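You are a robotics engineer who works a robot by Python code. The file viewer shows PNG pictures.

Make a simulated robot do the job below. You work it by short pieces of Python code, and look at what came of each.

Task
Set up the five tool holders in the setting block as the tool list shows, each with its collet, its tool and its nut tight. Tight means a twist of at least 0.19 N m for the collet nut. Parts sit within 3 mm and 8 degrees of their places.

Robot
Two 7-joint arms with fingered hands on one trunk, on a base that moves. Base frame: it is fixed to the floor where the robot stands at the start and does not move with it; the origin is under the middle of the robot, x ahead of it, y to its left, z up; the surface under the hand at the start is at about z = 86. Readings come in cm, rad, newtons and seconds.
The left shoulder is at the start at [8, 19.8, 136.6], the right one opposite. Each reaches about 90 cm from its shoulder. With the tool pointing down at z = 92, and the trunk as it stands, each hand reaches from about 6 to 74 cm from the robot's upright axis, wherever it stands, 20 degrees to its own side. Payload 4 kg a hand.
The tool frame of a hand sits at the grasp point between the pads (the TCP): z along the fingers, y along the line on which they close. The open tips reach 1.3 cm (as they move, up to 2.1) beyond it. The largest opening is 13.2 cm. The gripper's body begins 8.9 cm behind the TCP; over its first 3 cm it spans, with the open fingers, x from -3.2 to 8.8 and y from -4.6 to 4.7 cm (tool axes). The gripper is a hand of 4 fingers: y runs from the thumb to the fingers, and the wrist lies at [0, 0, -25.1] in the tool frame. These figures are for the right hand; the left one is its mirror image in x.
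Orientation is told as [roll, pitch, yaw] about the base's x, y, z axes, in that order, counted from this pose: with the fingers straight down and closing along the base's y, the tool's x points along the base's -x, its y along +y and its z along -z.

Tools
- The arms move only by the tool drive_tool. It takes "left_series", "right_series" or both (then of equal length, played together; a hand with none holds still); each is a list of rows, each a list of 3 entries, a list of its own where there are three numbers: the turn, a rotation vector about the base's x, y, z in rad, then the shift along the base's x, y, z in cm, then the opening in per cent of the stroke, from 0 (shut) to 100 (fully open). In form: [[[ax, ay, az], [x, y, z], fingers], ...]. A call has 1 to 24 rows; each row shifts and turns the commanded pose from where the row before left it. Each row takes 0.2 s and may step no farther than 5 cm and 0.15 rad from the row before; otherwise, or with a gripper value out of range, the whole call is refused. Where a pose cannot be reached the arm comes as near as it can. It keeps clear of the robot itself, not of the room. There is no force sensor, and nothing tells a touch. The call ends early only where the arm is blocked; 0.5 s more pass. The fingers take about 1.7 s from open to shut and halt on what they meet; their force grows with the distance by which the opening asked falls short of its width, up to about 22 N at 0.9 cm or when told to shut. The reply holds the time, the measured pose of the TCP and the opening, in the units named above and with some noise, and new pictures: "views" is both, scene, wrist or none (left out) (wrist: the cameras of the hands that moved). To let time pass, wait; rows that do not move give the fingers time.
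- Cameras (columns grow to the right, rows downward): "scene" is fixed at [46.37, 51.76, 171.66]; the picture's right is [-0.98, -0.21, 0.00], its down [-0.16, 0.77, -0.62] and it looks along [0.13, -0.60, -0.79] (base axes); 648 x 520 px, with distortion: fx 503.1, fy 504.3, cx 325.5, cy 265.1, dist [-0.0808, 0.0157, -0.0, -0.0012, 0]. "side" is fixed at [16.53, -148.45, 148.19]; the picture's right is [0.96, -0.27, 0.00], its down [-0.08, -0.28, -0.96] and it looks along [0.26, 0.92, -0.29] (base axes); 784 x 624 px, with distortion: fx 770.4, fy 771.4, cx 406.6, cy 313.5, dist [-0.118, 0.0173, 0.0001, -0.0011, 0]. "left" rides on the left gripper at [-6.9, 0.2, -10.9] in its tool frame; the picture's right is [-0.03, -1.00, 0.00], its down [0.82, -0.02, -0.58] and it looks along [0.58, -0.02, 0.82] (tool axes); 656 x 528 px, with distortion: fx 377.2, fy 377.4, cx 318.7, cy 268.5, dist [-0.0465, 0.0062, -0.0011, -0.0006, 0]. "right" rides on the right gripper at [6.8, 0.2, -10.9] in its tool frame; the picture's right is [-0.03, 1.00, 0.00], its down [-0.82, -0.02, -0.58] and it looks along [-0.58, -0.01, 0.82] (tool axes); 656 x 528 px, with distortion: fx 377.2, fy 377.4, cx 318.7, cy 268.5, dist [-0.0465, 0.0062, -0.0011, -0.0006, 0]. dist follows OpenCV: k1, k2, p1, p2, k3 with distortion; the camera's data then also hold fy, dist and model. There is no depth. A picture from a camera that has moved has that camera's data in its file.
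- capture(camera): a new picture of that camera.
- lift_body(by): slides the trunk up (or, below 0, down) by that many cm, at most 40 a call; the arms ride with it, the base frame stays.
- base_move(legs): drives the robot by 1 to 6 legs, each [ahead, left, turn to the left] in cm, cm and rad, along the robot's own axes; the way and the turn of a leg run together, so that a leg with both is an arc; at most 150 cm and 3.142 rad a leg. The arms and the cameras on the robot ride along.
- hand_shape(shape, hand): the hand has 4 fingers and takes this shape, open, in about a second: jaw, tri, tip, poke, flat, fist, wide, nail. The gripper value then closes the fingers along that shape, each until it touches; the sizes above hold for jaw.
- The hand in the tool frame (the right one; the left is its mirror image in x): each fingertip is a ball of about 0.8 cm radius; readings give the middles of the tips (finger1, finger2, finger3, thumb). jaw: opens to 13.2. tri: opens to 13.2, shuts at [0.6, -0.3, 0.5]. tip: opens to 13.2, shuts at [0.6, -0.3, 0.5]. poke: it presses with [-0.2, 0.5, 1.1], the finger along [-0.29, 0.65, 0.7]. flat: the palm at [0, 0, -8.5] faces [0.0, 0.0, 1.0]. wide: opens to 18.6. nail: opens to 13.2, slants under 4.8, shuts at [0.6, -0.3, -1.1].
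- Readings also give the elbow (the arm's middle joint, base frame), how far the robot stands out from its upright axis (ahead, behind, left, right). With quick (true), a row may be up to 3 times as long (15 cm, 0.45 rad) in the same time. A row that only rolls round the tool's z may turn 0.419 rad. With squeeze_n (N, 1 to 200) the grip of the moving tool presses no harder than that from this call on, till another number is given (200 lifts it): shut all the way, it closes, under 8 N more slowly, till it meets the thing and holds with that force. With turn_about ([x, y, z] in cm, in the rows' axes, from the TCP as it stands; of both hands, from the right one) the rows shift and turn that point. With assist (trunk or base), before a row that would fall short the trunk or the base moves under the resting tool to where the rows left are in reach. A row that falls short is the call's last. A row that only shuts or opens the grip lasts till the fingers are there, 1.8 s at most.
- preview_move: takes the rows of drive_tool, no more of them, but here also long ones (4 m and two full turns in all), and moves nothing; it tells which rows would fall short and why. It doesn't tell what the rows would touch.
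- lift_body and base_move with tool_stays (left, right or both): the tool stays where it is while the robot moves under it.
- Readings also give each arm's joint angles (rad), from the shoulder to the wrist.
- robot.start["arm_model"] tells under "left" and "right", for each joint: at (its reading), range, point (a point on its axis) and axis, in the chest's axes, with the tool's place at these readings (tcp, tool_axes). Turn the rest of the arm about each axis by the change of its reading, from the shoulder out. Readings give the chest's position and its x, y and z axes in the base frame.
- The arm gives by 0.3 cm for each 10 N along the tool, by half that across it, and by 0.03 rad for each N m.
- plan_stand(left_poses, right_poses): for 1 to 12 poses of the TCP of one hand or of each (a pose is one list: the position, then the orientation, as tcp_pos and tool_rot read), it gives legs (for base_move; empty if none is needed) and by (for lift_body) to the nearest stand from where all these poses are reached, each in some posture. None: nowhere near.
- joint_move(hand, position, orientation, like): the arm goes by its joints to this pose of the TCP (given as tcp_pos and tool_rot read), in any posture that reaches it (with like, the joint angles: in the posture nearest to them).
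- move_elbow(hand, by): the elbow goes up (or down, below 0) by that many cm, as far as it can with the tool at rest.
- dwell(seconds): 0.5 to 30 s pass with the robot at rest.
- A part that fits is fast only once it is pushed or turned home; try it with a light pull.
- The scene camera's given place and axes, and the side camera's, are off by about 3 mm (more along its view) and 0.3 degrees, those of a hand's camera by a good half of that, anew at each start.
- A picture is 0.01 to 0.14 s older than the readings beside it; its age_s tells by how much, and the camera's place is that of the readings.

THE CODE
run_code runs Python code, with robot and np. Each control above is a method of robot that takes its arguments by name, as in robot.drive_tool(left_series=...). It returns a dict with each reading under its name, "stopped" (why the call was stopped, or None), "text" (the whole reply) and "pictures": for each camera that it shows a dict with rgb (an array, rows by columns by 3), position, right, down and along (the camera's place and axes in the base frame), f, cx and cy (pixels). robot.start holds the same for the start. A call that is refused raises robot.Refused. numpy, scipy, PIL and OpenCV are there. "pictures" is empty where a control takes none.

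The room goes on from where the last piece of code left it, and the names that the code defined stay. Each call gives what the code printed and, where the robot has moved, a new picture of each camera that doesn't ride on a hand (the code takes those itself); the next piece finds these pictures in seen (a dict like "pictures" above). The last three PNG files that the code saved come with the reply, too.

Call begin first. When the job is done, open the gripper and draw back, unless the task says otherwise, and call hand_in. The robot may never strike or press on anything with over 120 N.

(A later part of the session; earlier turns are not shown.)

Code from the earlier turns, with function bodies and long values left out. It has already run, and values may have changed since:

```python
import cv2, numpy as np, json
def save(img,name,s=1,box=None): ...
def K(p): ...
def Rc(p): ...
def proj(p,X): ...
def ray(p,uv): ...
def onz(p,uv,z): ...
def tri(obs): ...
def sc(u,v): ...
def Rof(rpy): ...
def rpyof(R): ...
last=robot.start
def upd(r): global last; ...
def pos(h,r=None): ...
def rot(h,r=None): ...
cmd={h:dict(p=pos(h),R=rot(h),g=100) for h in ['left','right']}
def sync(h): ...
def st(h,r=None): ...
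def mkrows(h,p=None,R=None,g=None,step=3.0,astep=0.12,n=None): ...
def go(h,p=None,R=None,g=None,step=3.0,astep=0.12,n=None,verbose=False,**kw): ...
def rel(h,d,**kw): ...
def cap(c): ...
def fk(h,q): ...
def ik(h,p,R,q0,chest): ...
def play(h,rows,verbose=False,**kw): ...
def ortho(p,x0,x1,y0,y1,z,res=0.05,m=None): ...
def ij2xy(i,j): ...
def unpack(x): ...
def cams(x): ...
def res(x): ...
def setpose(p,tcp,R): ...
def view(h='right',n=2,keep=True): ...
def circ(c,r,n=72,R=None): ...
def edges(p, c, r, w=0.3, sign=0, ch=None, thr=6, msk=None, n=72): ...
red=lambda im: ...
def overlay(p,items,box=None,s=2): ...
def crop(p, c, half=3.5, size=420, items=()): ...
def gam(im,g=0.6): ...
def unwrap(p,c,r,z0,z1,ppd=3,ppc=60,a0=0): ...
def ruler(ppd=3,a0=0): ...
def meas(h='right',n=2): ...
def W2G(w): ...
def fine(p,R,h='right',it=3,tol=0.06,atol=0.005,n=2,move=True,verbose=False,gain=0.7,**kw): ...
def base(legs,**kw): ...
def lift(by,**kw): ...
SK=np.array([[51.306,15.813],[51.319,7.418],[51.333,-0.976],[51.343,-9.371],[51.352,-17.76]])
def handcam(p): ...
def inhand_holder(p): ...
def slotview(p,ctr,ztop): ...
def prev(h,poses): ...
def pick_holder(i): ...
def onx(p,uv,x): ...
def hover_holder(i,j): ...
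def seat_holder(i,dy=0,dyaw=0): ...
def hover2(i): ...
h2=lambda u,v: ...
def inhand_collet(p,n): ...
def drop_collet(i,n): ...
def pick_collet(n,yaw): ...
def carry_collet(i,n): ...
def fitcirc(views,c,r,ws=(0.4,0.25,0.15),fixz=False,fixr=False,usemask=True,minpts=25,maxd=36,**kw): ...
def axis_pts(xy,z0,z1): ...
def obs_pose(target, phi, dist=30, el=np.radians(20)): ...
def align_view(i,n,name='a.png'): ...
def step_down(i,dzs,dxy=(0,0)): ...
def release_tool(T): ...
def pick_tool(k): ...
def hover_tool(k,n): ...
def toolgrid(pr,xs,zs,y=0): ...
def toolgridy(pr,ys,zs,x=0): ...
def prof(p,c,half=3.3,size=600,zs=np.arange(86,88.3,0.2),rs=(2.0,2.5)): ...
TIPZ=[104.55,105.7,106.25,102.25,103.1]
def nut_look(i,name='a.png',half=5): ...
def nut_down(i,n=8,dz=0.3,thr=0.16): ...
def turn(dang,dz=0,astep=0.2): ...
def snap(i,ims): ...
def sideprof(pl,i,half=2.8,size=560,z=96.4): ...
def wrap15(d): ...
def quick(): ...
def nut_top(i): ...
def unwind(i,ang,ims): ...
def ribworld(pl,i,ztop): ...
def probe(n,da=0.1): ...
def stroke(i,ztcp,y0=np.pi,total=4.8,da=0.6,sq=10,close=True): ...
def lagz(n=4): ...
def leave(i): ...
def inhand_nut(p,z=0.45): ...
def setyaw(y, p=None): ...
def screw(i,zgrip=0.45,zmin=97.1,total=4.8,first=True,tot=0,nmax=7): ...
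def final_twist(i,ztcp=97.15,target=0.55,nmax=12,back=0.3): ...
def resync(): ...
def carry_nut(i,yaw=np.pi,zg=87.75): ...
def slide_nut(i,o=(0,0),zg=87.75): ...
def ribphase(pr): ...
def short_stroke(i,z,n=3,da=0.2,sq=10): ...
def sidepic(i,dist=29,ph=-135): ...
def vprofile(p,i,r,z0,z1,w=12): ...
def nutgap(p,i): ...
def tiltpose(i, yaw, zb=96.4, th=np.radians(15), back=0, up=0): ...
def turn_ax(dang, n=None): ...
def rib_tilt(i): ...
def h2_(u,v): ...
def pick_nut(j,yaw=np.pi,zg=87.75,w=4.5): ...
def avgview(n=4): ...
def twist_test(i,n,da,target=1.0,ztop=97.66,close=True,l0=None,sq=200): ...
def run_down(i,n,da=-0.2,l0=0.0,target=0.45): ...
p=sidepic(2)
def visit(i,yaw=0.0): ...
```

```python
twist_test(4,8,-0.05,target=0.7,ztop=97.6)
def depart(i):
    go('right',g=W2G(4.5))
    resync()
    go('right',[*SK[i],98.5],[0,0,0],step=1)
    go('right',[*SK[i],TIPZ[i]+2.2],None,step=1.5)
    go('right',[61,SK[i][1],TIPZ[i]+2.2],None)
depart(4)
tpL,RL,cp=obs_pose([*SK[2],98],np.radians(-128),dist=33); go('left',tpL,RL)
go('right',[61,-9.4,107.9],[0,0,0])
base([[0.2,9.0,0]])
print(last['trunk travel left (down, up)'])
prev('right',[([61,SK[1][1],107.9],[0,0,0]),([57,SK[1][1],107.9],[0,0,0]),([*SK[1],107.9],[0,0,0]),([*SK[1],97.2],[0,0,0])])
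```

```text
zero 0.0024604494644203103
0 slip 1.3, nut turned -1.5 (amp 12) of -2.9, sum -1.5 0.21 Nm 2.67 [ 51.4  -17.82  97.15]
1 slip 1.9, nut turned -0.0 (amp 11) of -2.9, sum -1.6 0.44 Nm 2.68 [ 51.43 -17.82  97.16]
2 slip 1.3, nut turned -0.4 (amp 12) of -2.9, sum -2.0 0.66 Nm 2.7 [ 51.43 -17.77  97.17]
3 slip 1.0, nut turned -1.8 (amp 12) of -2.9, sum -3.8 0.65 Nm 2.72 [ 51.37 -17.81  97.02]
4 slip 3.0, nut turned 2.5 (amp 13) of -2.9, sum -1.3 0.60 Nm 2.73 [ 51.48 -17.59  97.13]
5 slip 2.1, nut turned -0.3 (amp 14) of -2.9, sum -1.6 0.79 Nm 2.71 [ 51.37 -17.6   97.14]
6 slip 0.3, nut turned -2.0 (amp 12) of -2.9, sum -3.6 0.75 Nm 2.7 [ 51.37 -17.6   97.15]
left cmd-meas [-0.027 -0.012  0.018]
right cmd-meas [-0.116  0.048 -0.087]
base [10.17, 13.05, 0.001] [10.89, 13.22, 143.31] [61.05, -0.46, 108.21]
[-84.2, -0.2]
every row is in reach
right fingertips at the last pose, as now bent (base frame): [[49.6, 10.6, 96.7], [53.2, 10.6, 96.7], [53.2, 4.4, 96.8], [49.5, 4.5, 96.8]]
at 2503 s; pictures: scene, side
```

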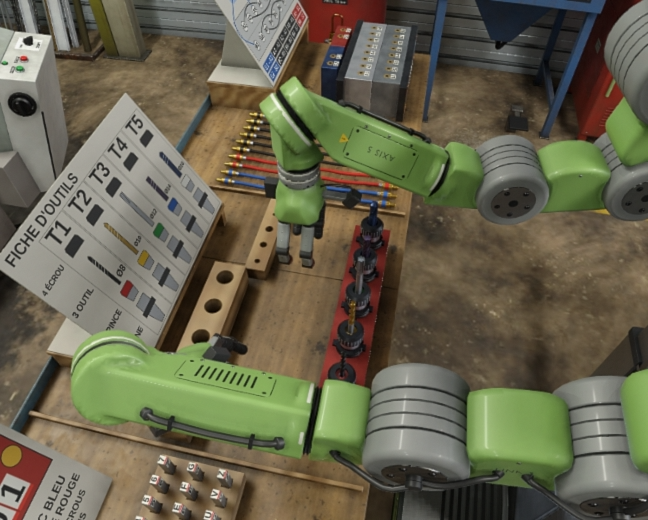

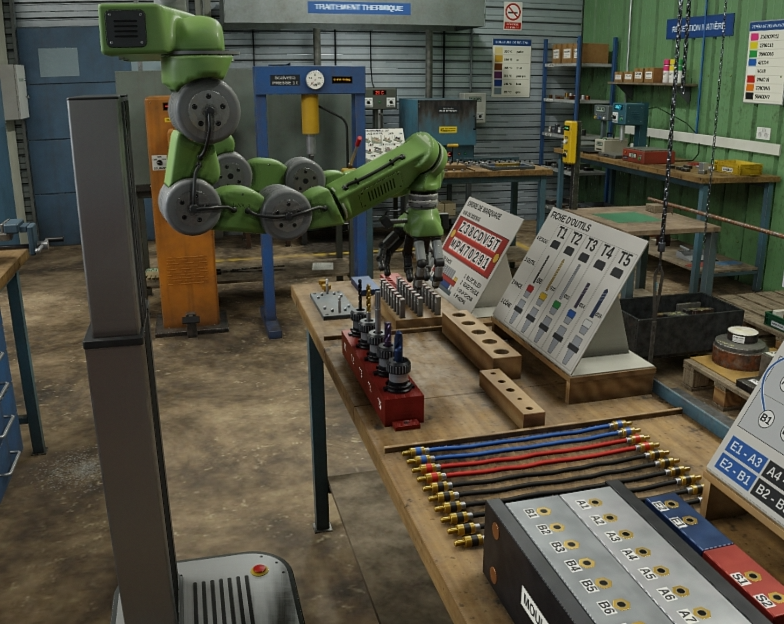

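```python
visit(1)
turn(0.9,astep=0.3); go('right',g=W2G(4.0))
print('light counter-twist')
twist_test(1,5,0.04,target=0.3,sq=6,ztop=97.6)
go('right',g=W2G(4.0))
twist_test(1,6,-0.05,target=0.55,ztop=97.6)
depart(1)
```

```text
fine 1 [-0.036 -0.101  0.161] [ 0.004  0.    -0.003]
  fine 1 [-0.024  0.002  0.108] [-0.004 -0.002  0.004]
  fine 1 [0.069 0.039 0.001] [-0.004 -0.003  0.004]
  fine 1 [-0.02   0.001  0.048] [ 0.001  0.001 -0.001]
[-0.407, -0.475, 1.101, 1.239, 2.248, 2.372, 1.086]
cmd [51.251  7.248 97.019] tcp [51.329  7.417 97.155] [-0.001 -0.001  0.001] 4.61
light counter-twist
zero -0.0027864795233499473
0 slip -1.5, nut turned 1.0 (amp 13) of 2.3, sum 1.0 -0.01 Nm 2.93 [51.24  7.37 97.06]
1 slip -1.4, nut turned 1.3 (amp 12) of 2.3, sum 2.2 0.03 Nm 2.92 [51.25  7.39 97.06]
2 slip -2.2, nut turned 0.2 (amp 11) of 2.3, sum 2.4 -0.01 Nm 2.93 [51.41  7.39 97.15]
3 slip -1.7, nut turned 0.2 (amp 11) of 2.3, sum 2.5 -0.23 Nm 2.86 [51.39  7.36 97.18]
4 slip -1.9, nut turned 0.0 (amp 10) of 2.3, sum 2.6 -0.22 Nm 2.87 [51.38  7.35 97.18]
zero 0.0015671541845346801
0 slip 0.8, nut turned -1.0 (amp 12) of -2.9, sum -1.0 0.12 Nm 2.66 [51.3   7.48 96.98]
1 slip 1.8, nut turned -0.4 (amp 12) of -2.9, sum -1.4 0.60 Nm 2.66 [51.28  7.49 96.98]
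2 slip 1.5, nut turned -1.0 (amp 13) of -2.9, sum -2.4 0.73 Nm 2.66 [51.28  7.48 96.98]
left cmd-meas [ 0.125 -0.259 -0.197]
right cmd-meas [-0.116 -0.024 -0.052]
at 2566 s; pictures: scene, side, a.png
```

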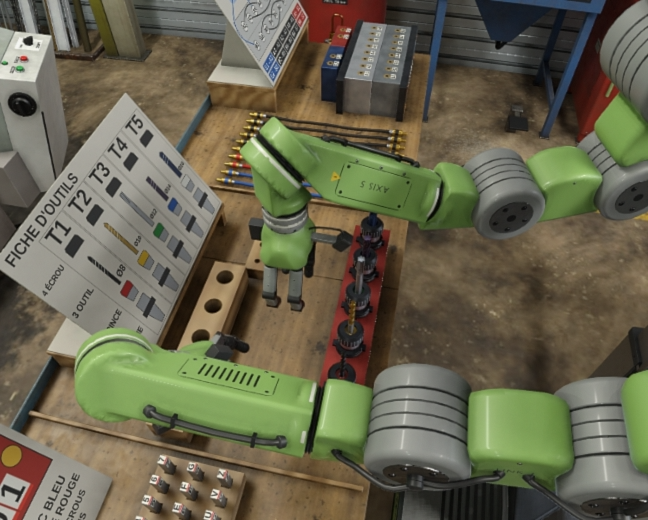

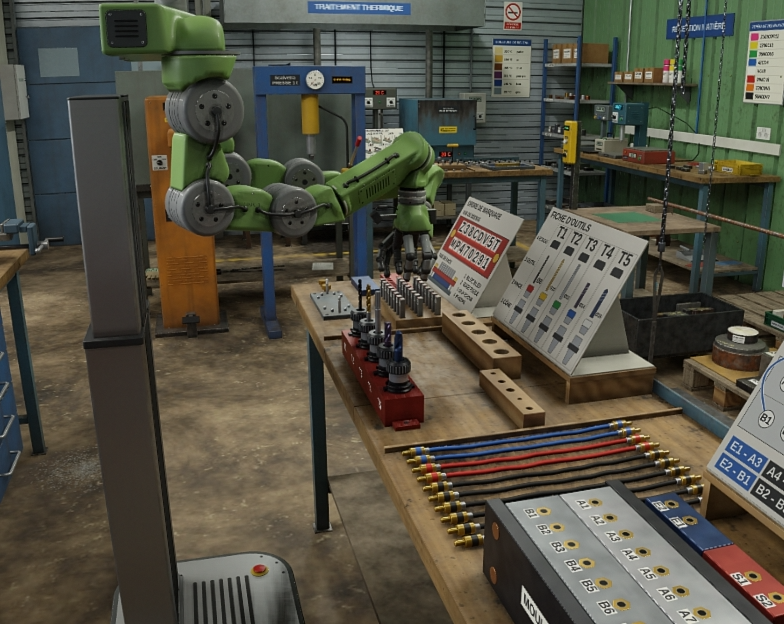

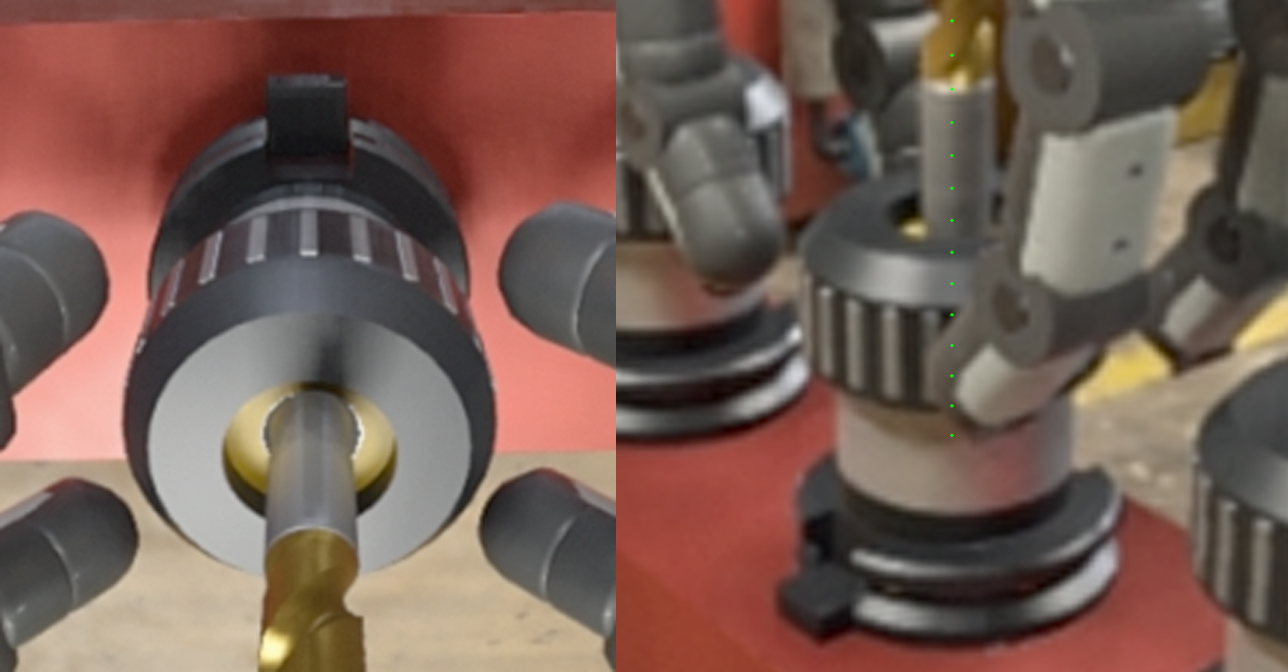

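```python
base([[0,8.5,0]])
visit(0)
turn(0.9,astep=0.3); go('right',g=W2G(4.0))
print('light counter-twist')
twist_test(0,5,0.04,target=0.3,sq=6,ztop=97.6)
go('right',g=W2G(4.0))
twist_test(0,6,-0.05,target=0.55,ztop=97.6)
depart(0)
```

```text
base [10.22, 21.68, -0.0] [10.93, 21.74, 143.26] [60.88, 16.06, 108.24]
  fine 1 [-0.065 -0.059  0.073] [-0.001 -0.001  0.001]
  fine 1 [-0.119 -0.088  0.27 ] [-0.001 -0.     0.   ]
  fine 0 [-0.039  0.013 -0.066] [-0.001  0.     0.002]
  fine 1 [0.    0.015 0.125] [-0.001  0.     0.002]
[-0.403, -0.469, 1.094, 1.246, 2.244, 2.382, 1.079]
cmd [51.346 15.759 97.19 ] tcp [51.306 15.803 97.075] [ 0.001 -0.    -0.002] 4.64
light counter-twist
zero -0.0015114497849646068
0 slip -0.7, nut turned 0.4 (amp 13) of 2.3, sum 0.4 -0.08 Nm 2.82 [51.26 15.81 97.16]
1 slip -0.7, nut turned 1.9 (amp 13) of 2.3, sum 2.4 -0.03 Nm 2.81 [51.31 15.83 97.01]
2 slip -2.4, nut turned 0.3 (amp 13) of 2.3, sum 2.6 -0.17 Nm 2.83 [51.33 15.84 97.  ]
3 slip -2.3, nut turned -0.1 (amp 12) of 2.3, sum 2.5 -0.14 Nm 2.8 [51.34 15.84 97.02]
4 slip -1.6, nut turned 0.0 (amp 12) of 2.3, sum 2.5 -0.43 Nm 2.82 [51.33 15.85 97.02]
zero 0.001075776743597276
0 slip 0.5, nut turned -2.3 (amp 14) of -2.9, sum -2.3 0.06 Nm 2.72 [51.34 15.87 97.11]
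1 slip 1.6, nut turned -0.5 (amp 13) of -2.9, sum -2.9 0.60 Nm 2.72 [51.34 15.87 97.12]
2 slip 1.7, nut turned -0.5 (amp 14) of -2.9, sum -3.4 0.82 Nm 2.76 [51.35 15.86 97.13]
left cmd-meas [ 0.102 -0.044 -0.057]
right cmd-meas [ 0.019 -0.041  0.036]
at 2629 s; pictures: scene, side, a.png
```

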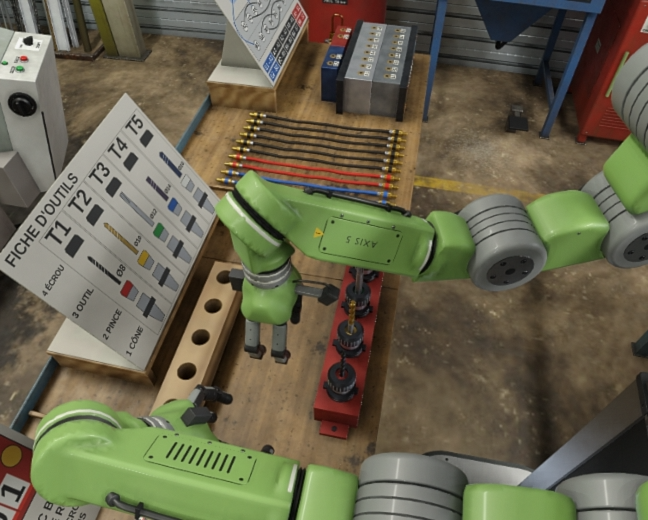

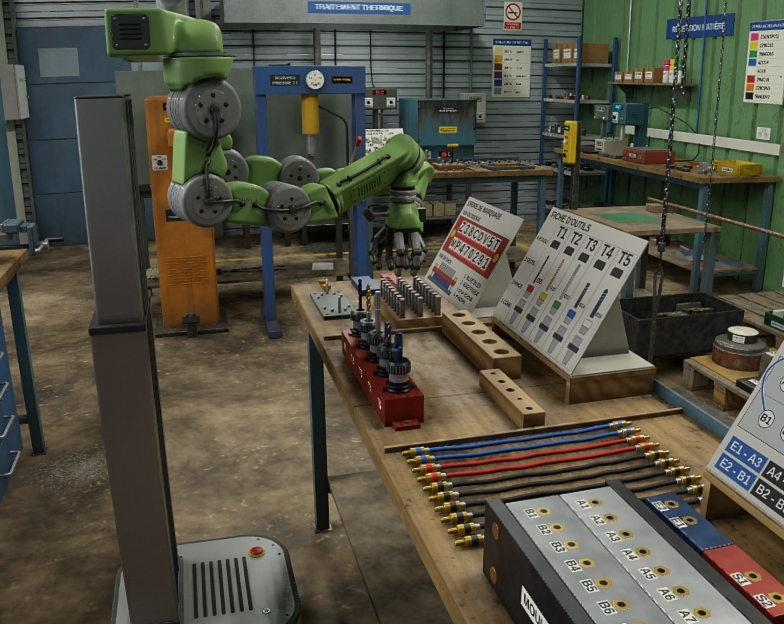

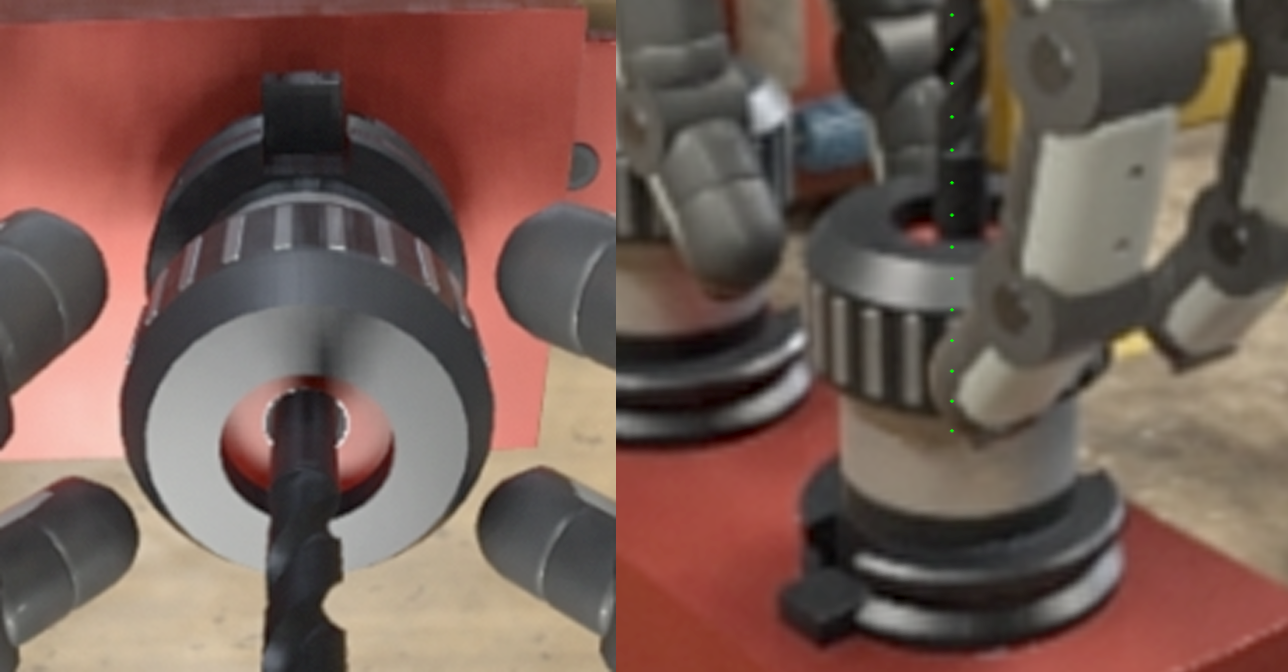

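```python
go('left',[62,42,106],[0,0.35,0.9])
go('left',[55,60,108],[0,0.2,1.0])
go('right',[62,0,109],[0,0,0])
base([[0,-18,0]])
go('right',[60,-34,109],[0,0,0])
base([[-22,0,0]])
go('right',g=100); go('left',g=100)
upd(robot.dwell(seconds=2))
ps=[cap('scene') for k in range(4)]; S=np.mean([q['rgb'] for q in ps],0).astype(np.uint8)
ps=[cap('side') for k in range(4)]; D=np.mean([q['rgb'] for q in ps],0).astype(np.uint8)
a=cv2.resize(S[80:460,0:420],None,fx=2.6,fy=2.6,interpolation=cv2.INTER_CUBIC)
b=cv2.resize(D[195:440,300:670],None,fx=3.6,fy=3.6,interpolation=cv2.INTER_CUBIC)
save(a,'a.png'); save(b,'b.png')
print(pos('left'),pos('right'),last['left_grip_width'],last['right_grip_width'])
```

```text
base [10.5, 3.52, -0.001] [10.89, 3.9, 143.09] [62.25, -17.62, 109.07]
base [-10.85, 3.82, 0.01] [-11.03, 3.82, 143.13] [38.11, -33.99, 109.15]
[ 32.83  42.2  108.27] [ 38.11 -33.98 109.2 ] 13.21 13.18
at 2648 s; pictures: scene, side, a.png, b.png
```

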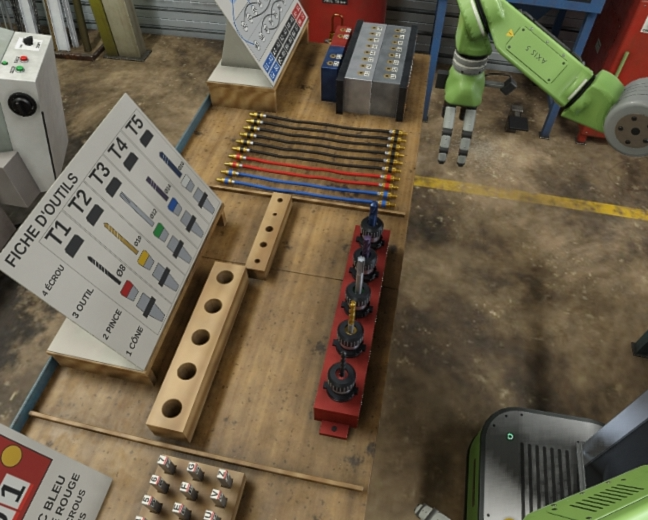

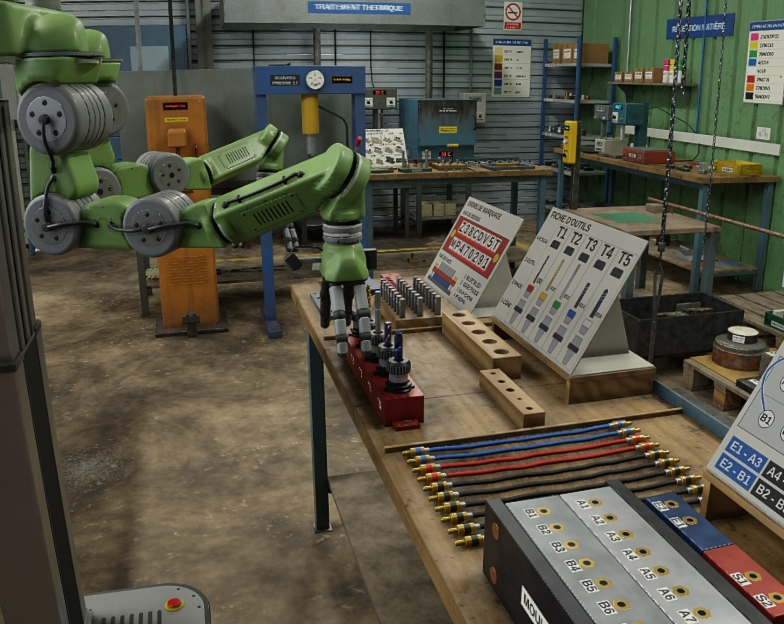

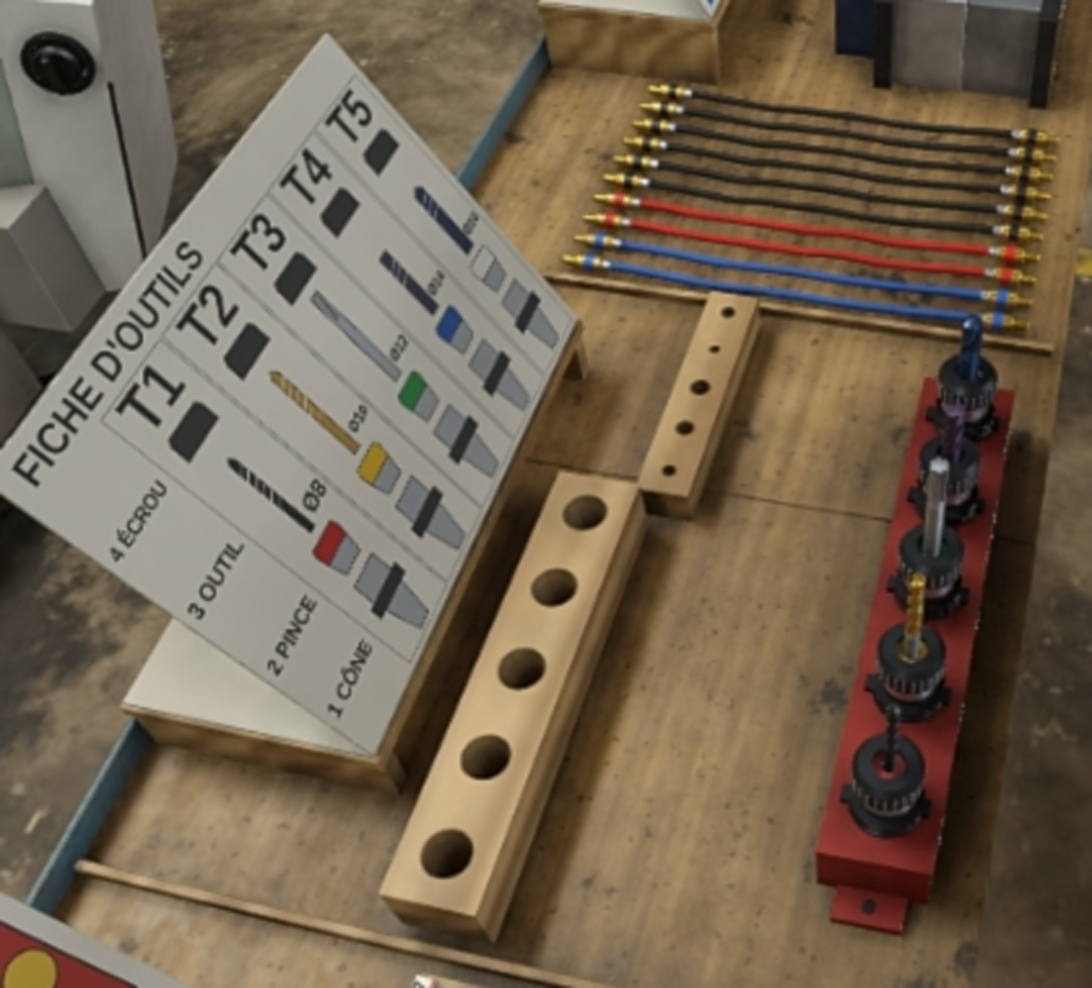

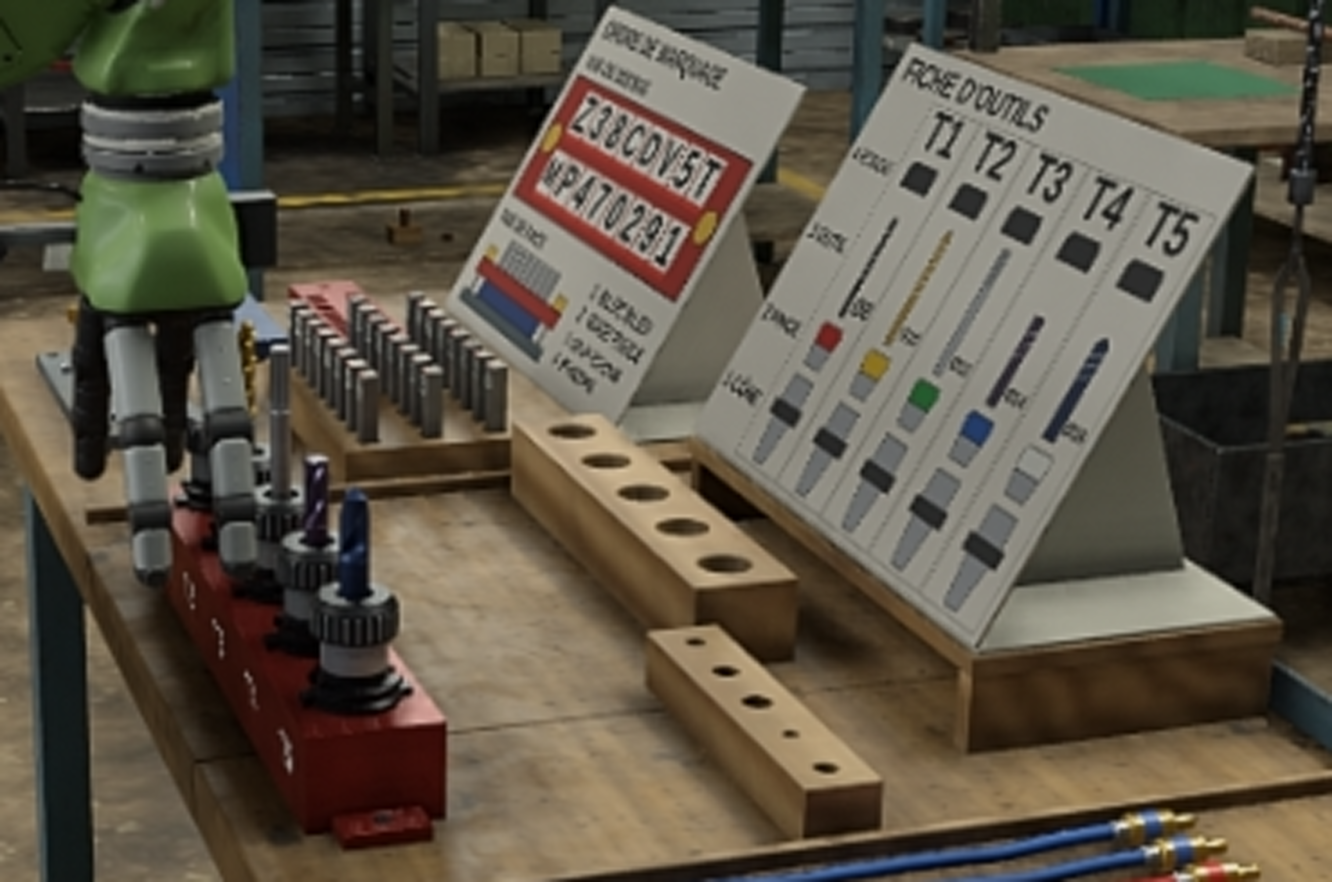

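```python
go('right',[33,-12,106],[0,-0.2,0])
go('right',[31,-2,103],[0,-0.3,0])
p=avgview()
save(cv2.resize(gam(p['rgb'],0.8),None,fx=2,fy=2,interpolation=cv2.INTER_CUBIC),'a.png')
go('right',[33,-25,108],[0,0,0])
upd(robot.dwell(seconds=1)); print(pos('left'),pos('right'))
```

```text
[ 32.89  42.38 108.2 ] [ 32.88 -25.11 108.1 ]
at 2656 s; pictures: scene, side, a.png
```

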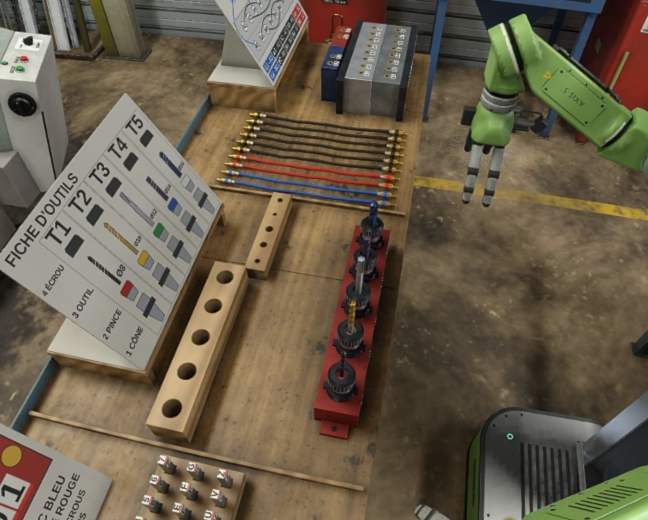

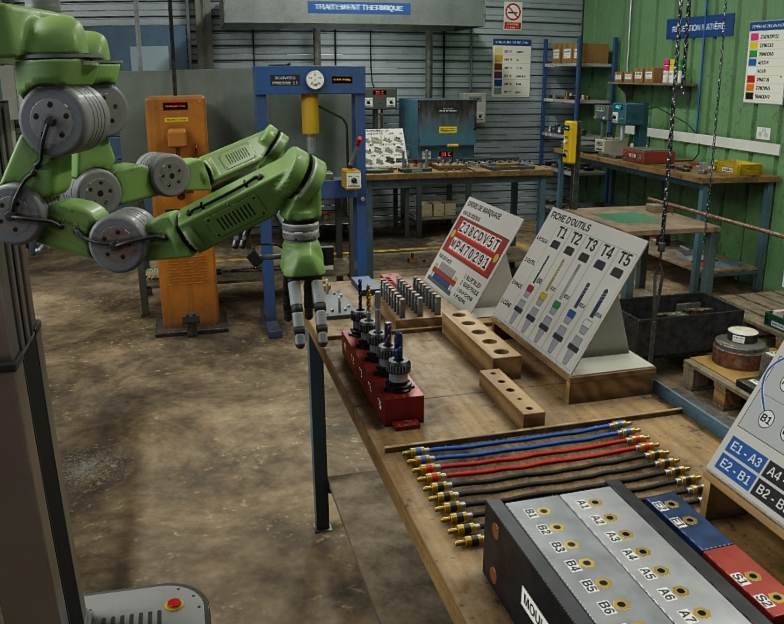

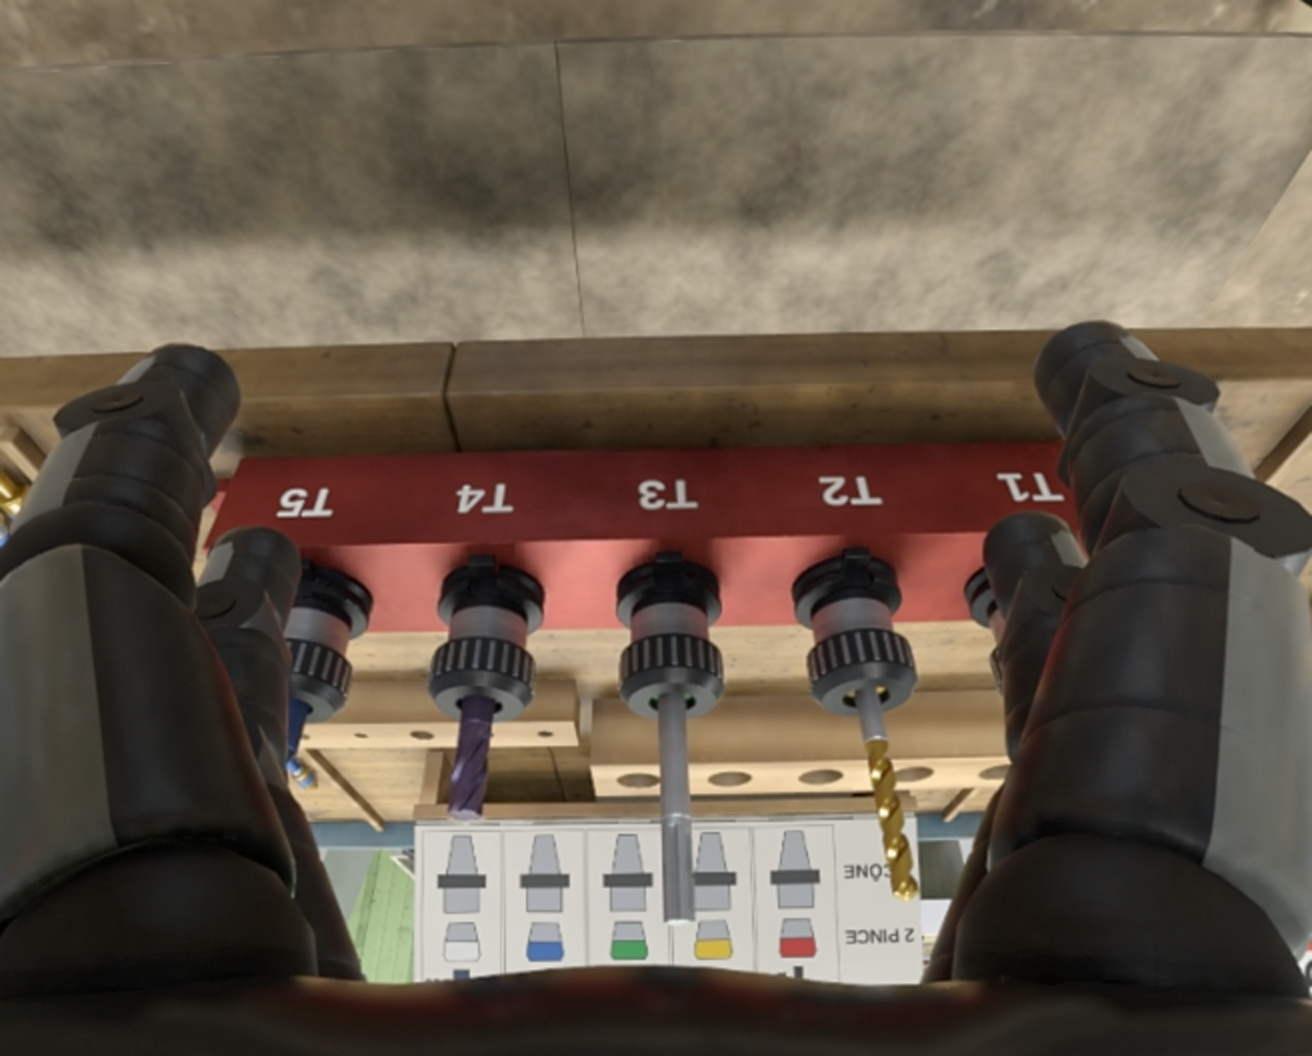

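Request:
hand_in()

```text
Handed in.
```

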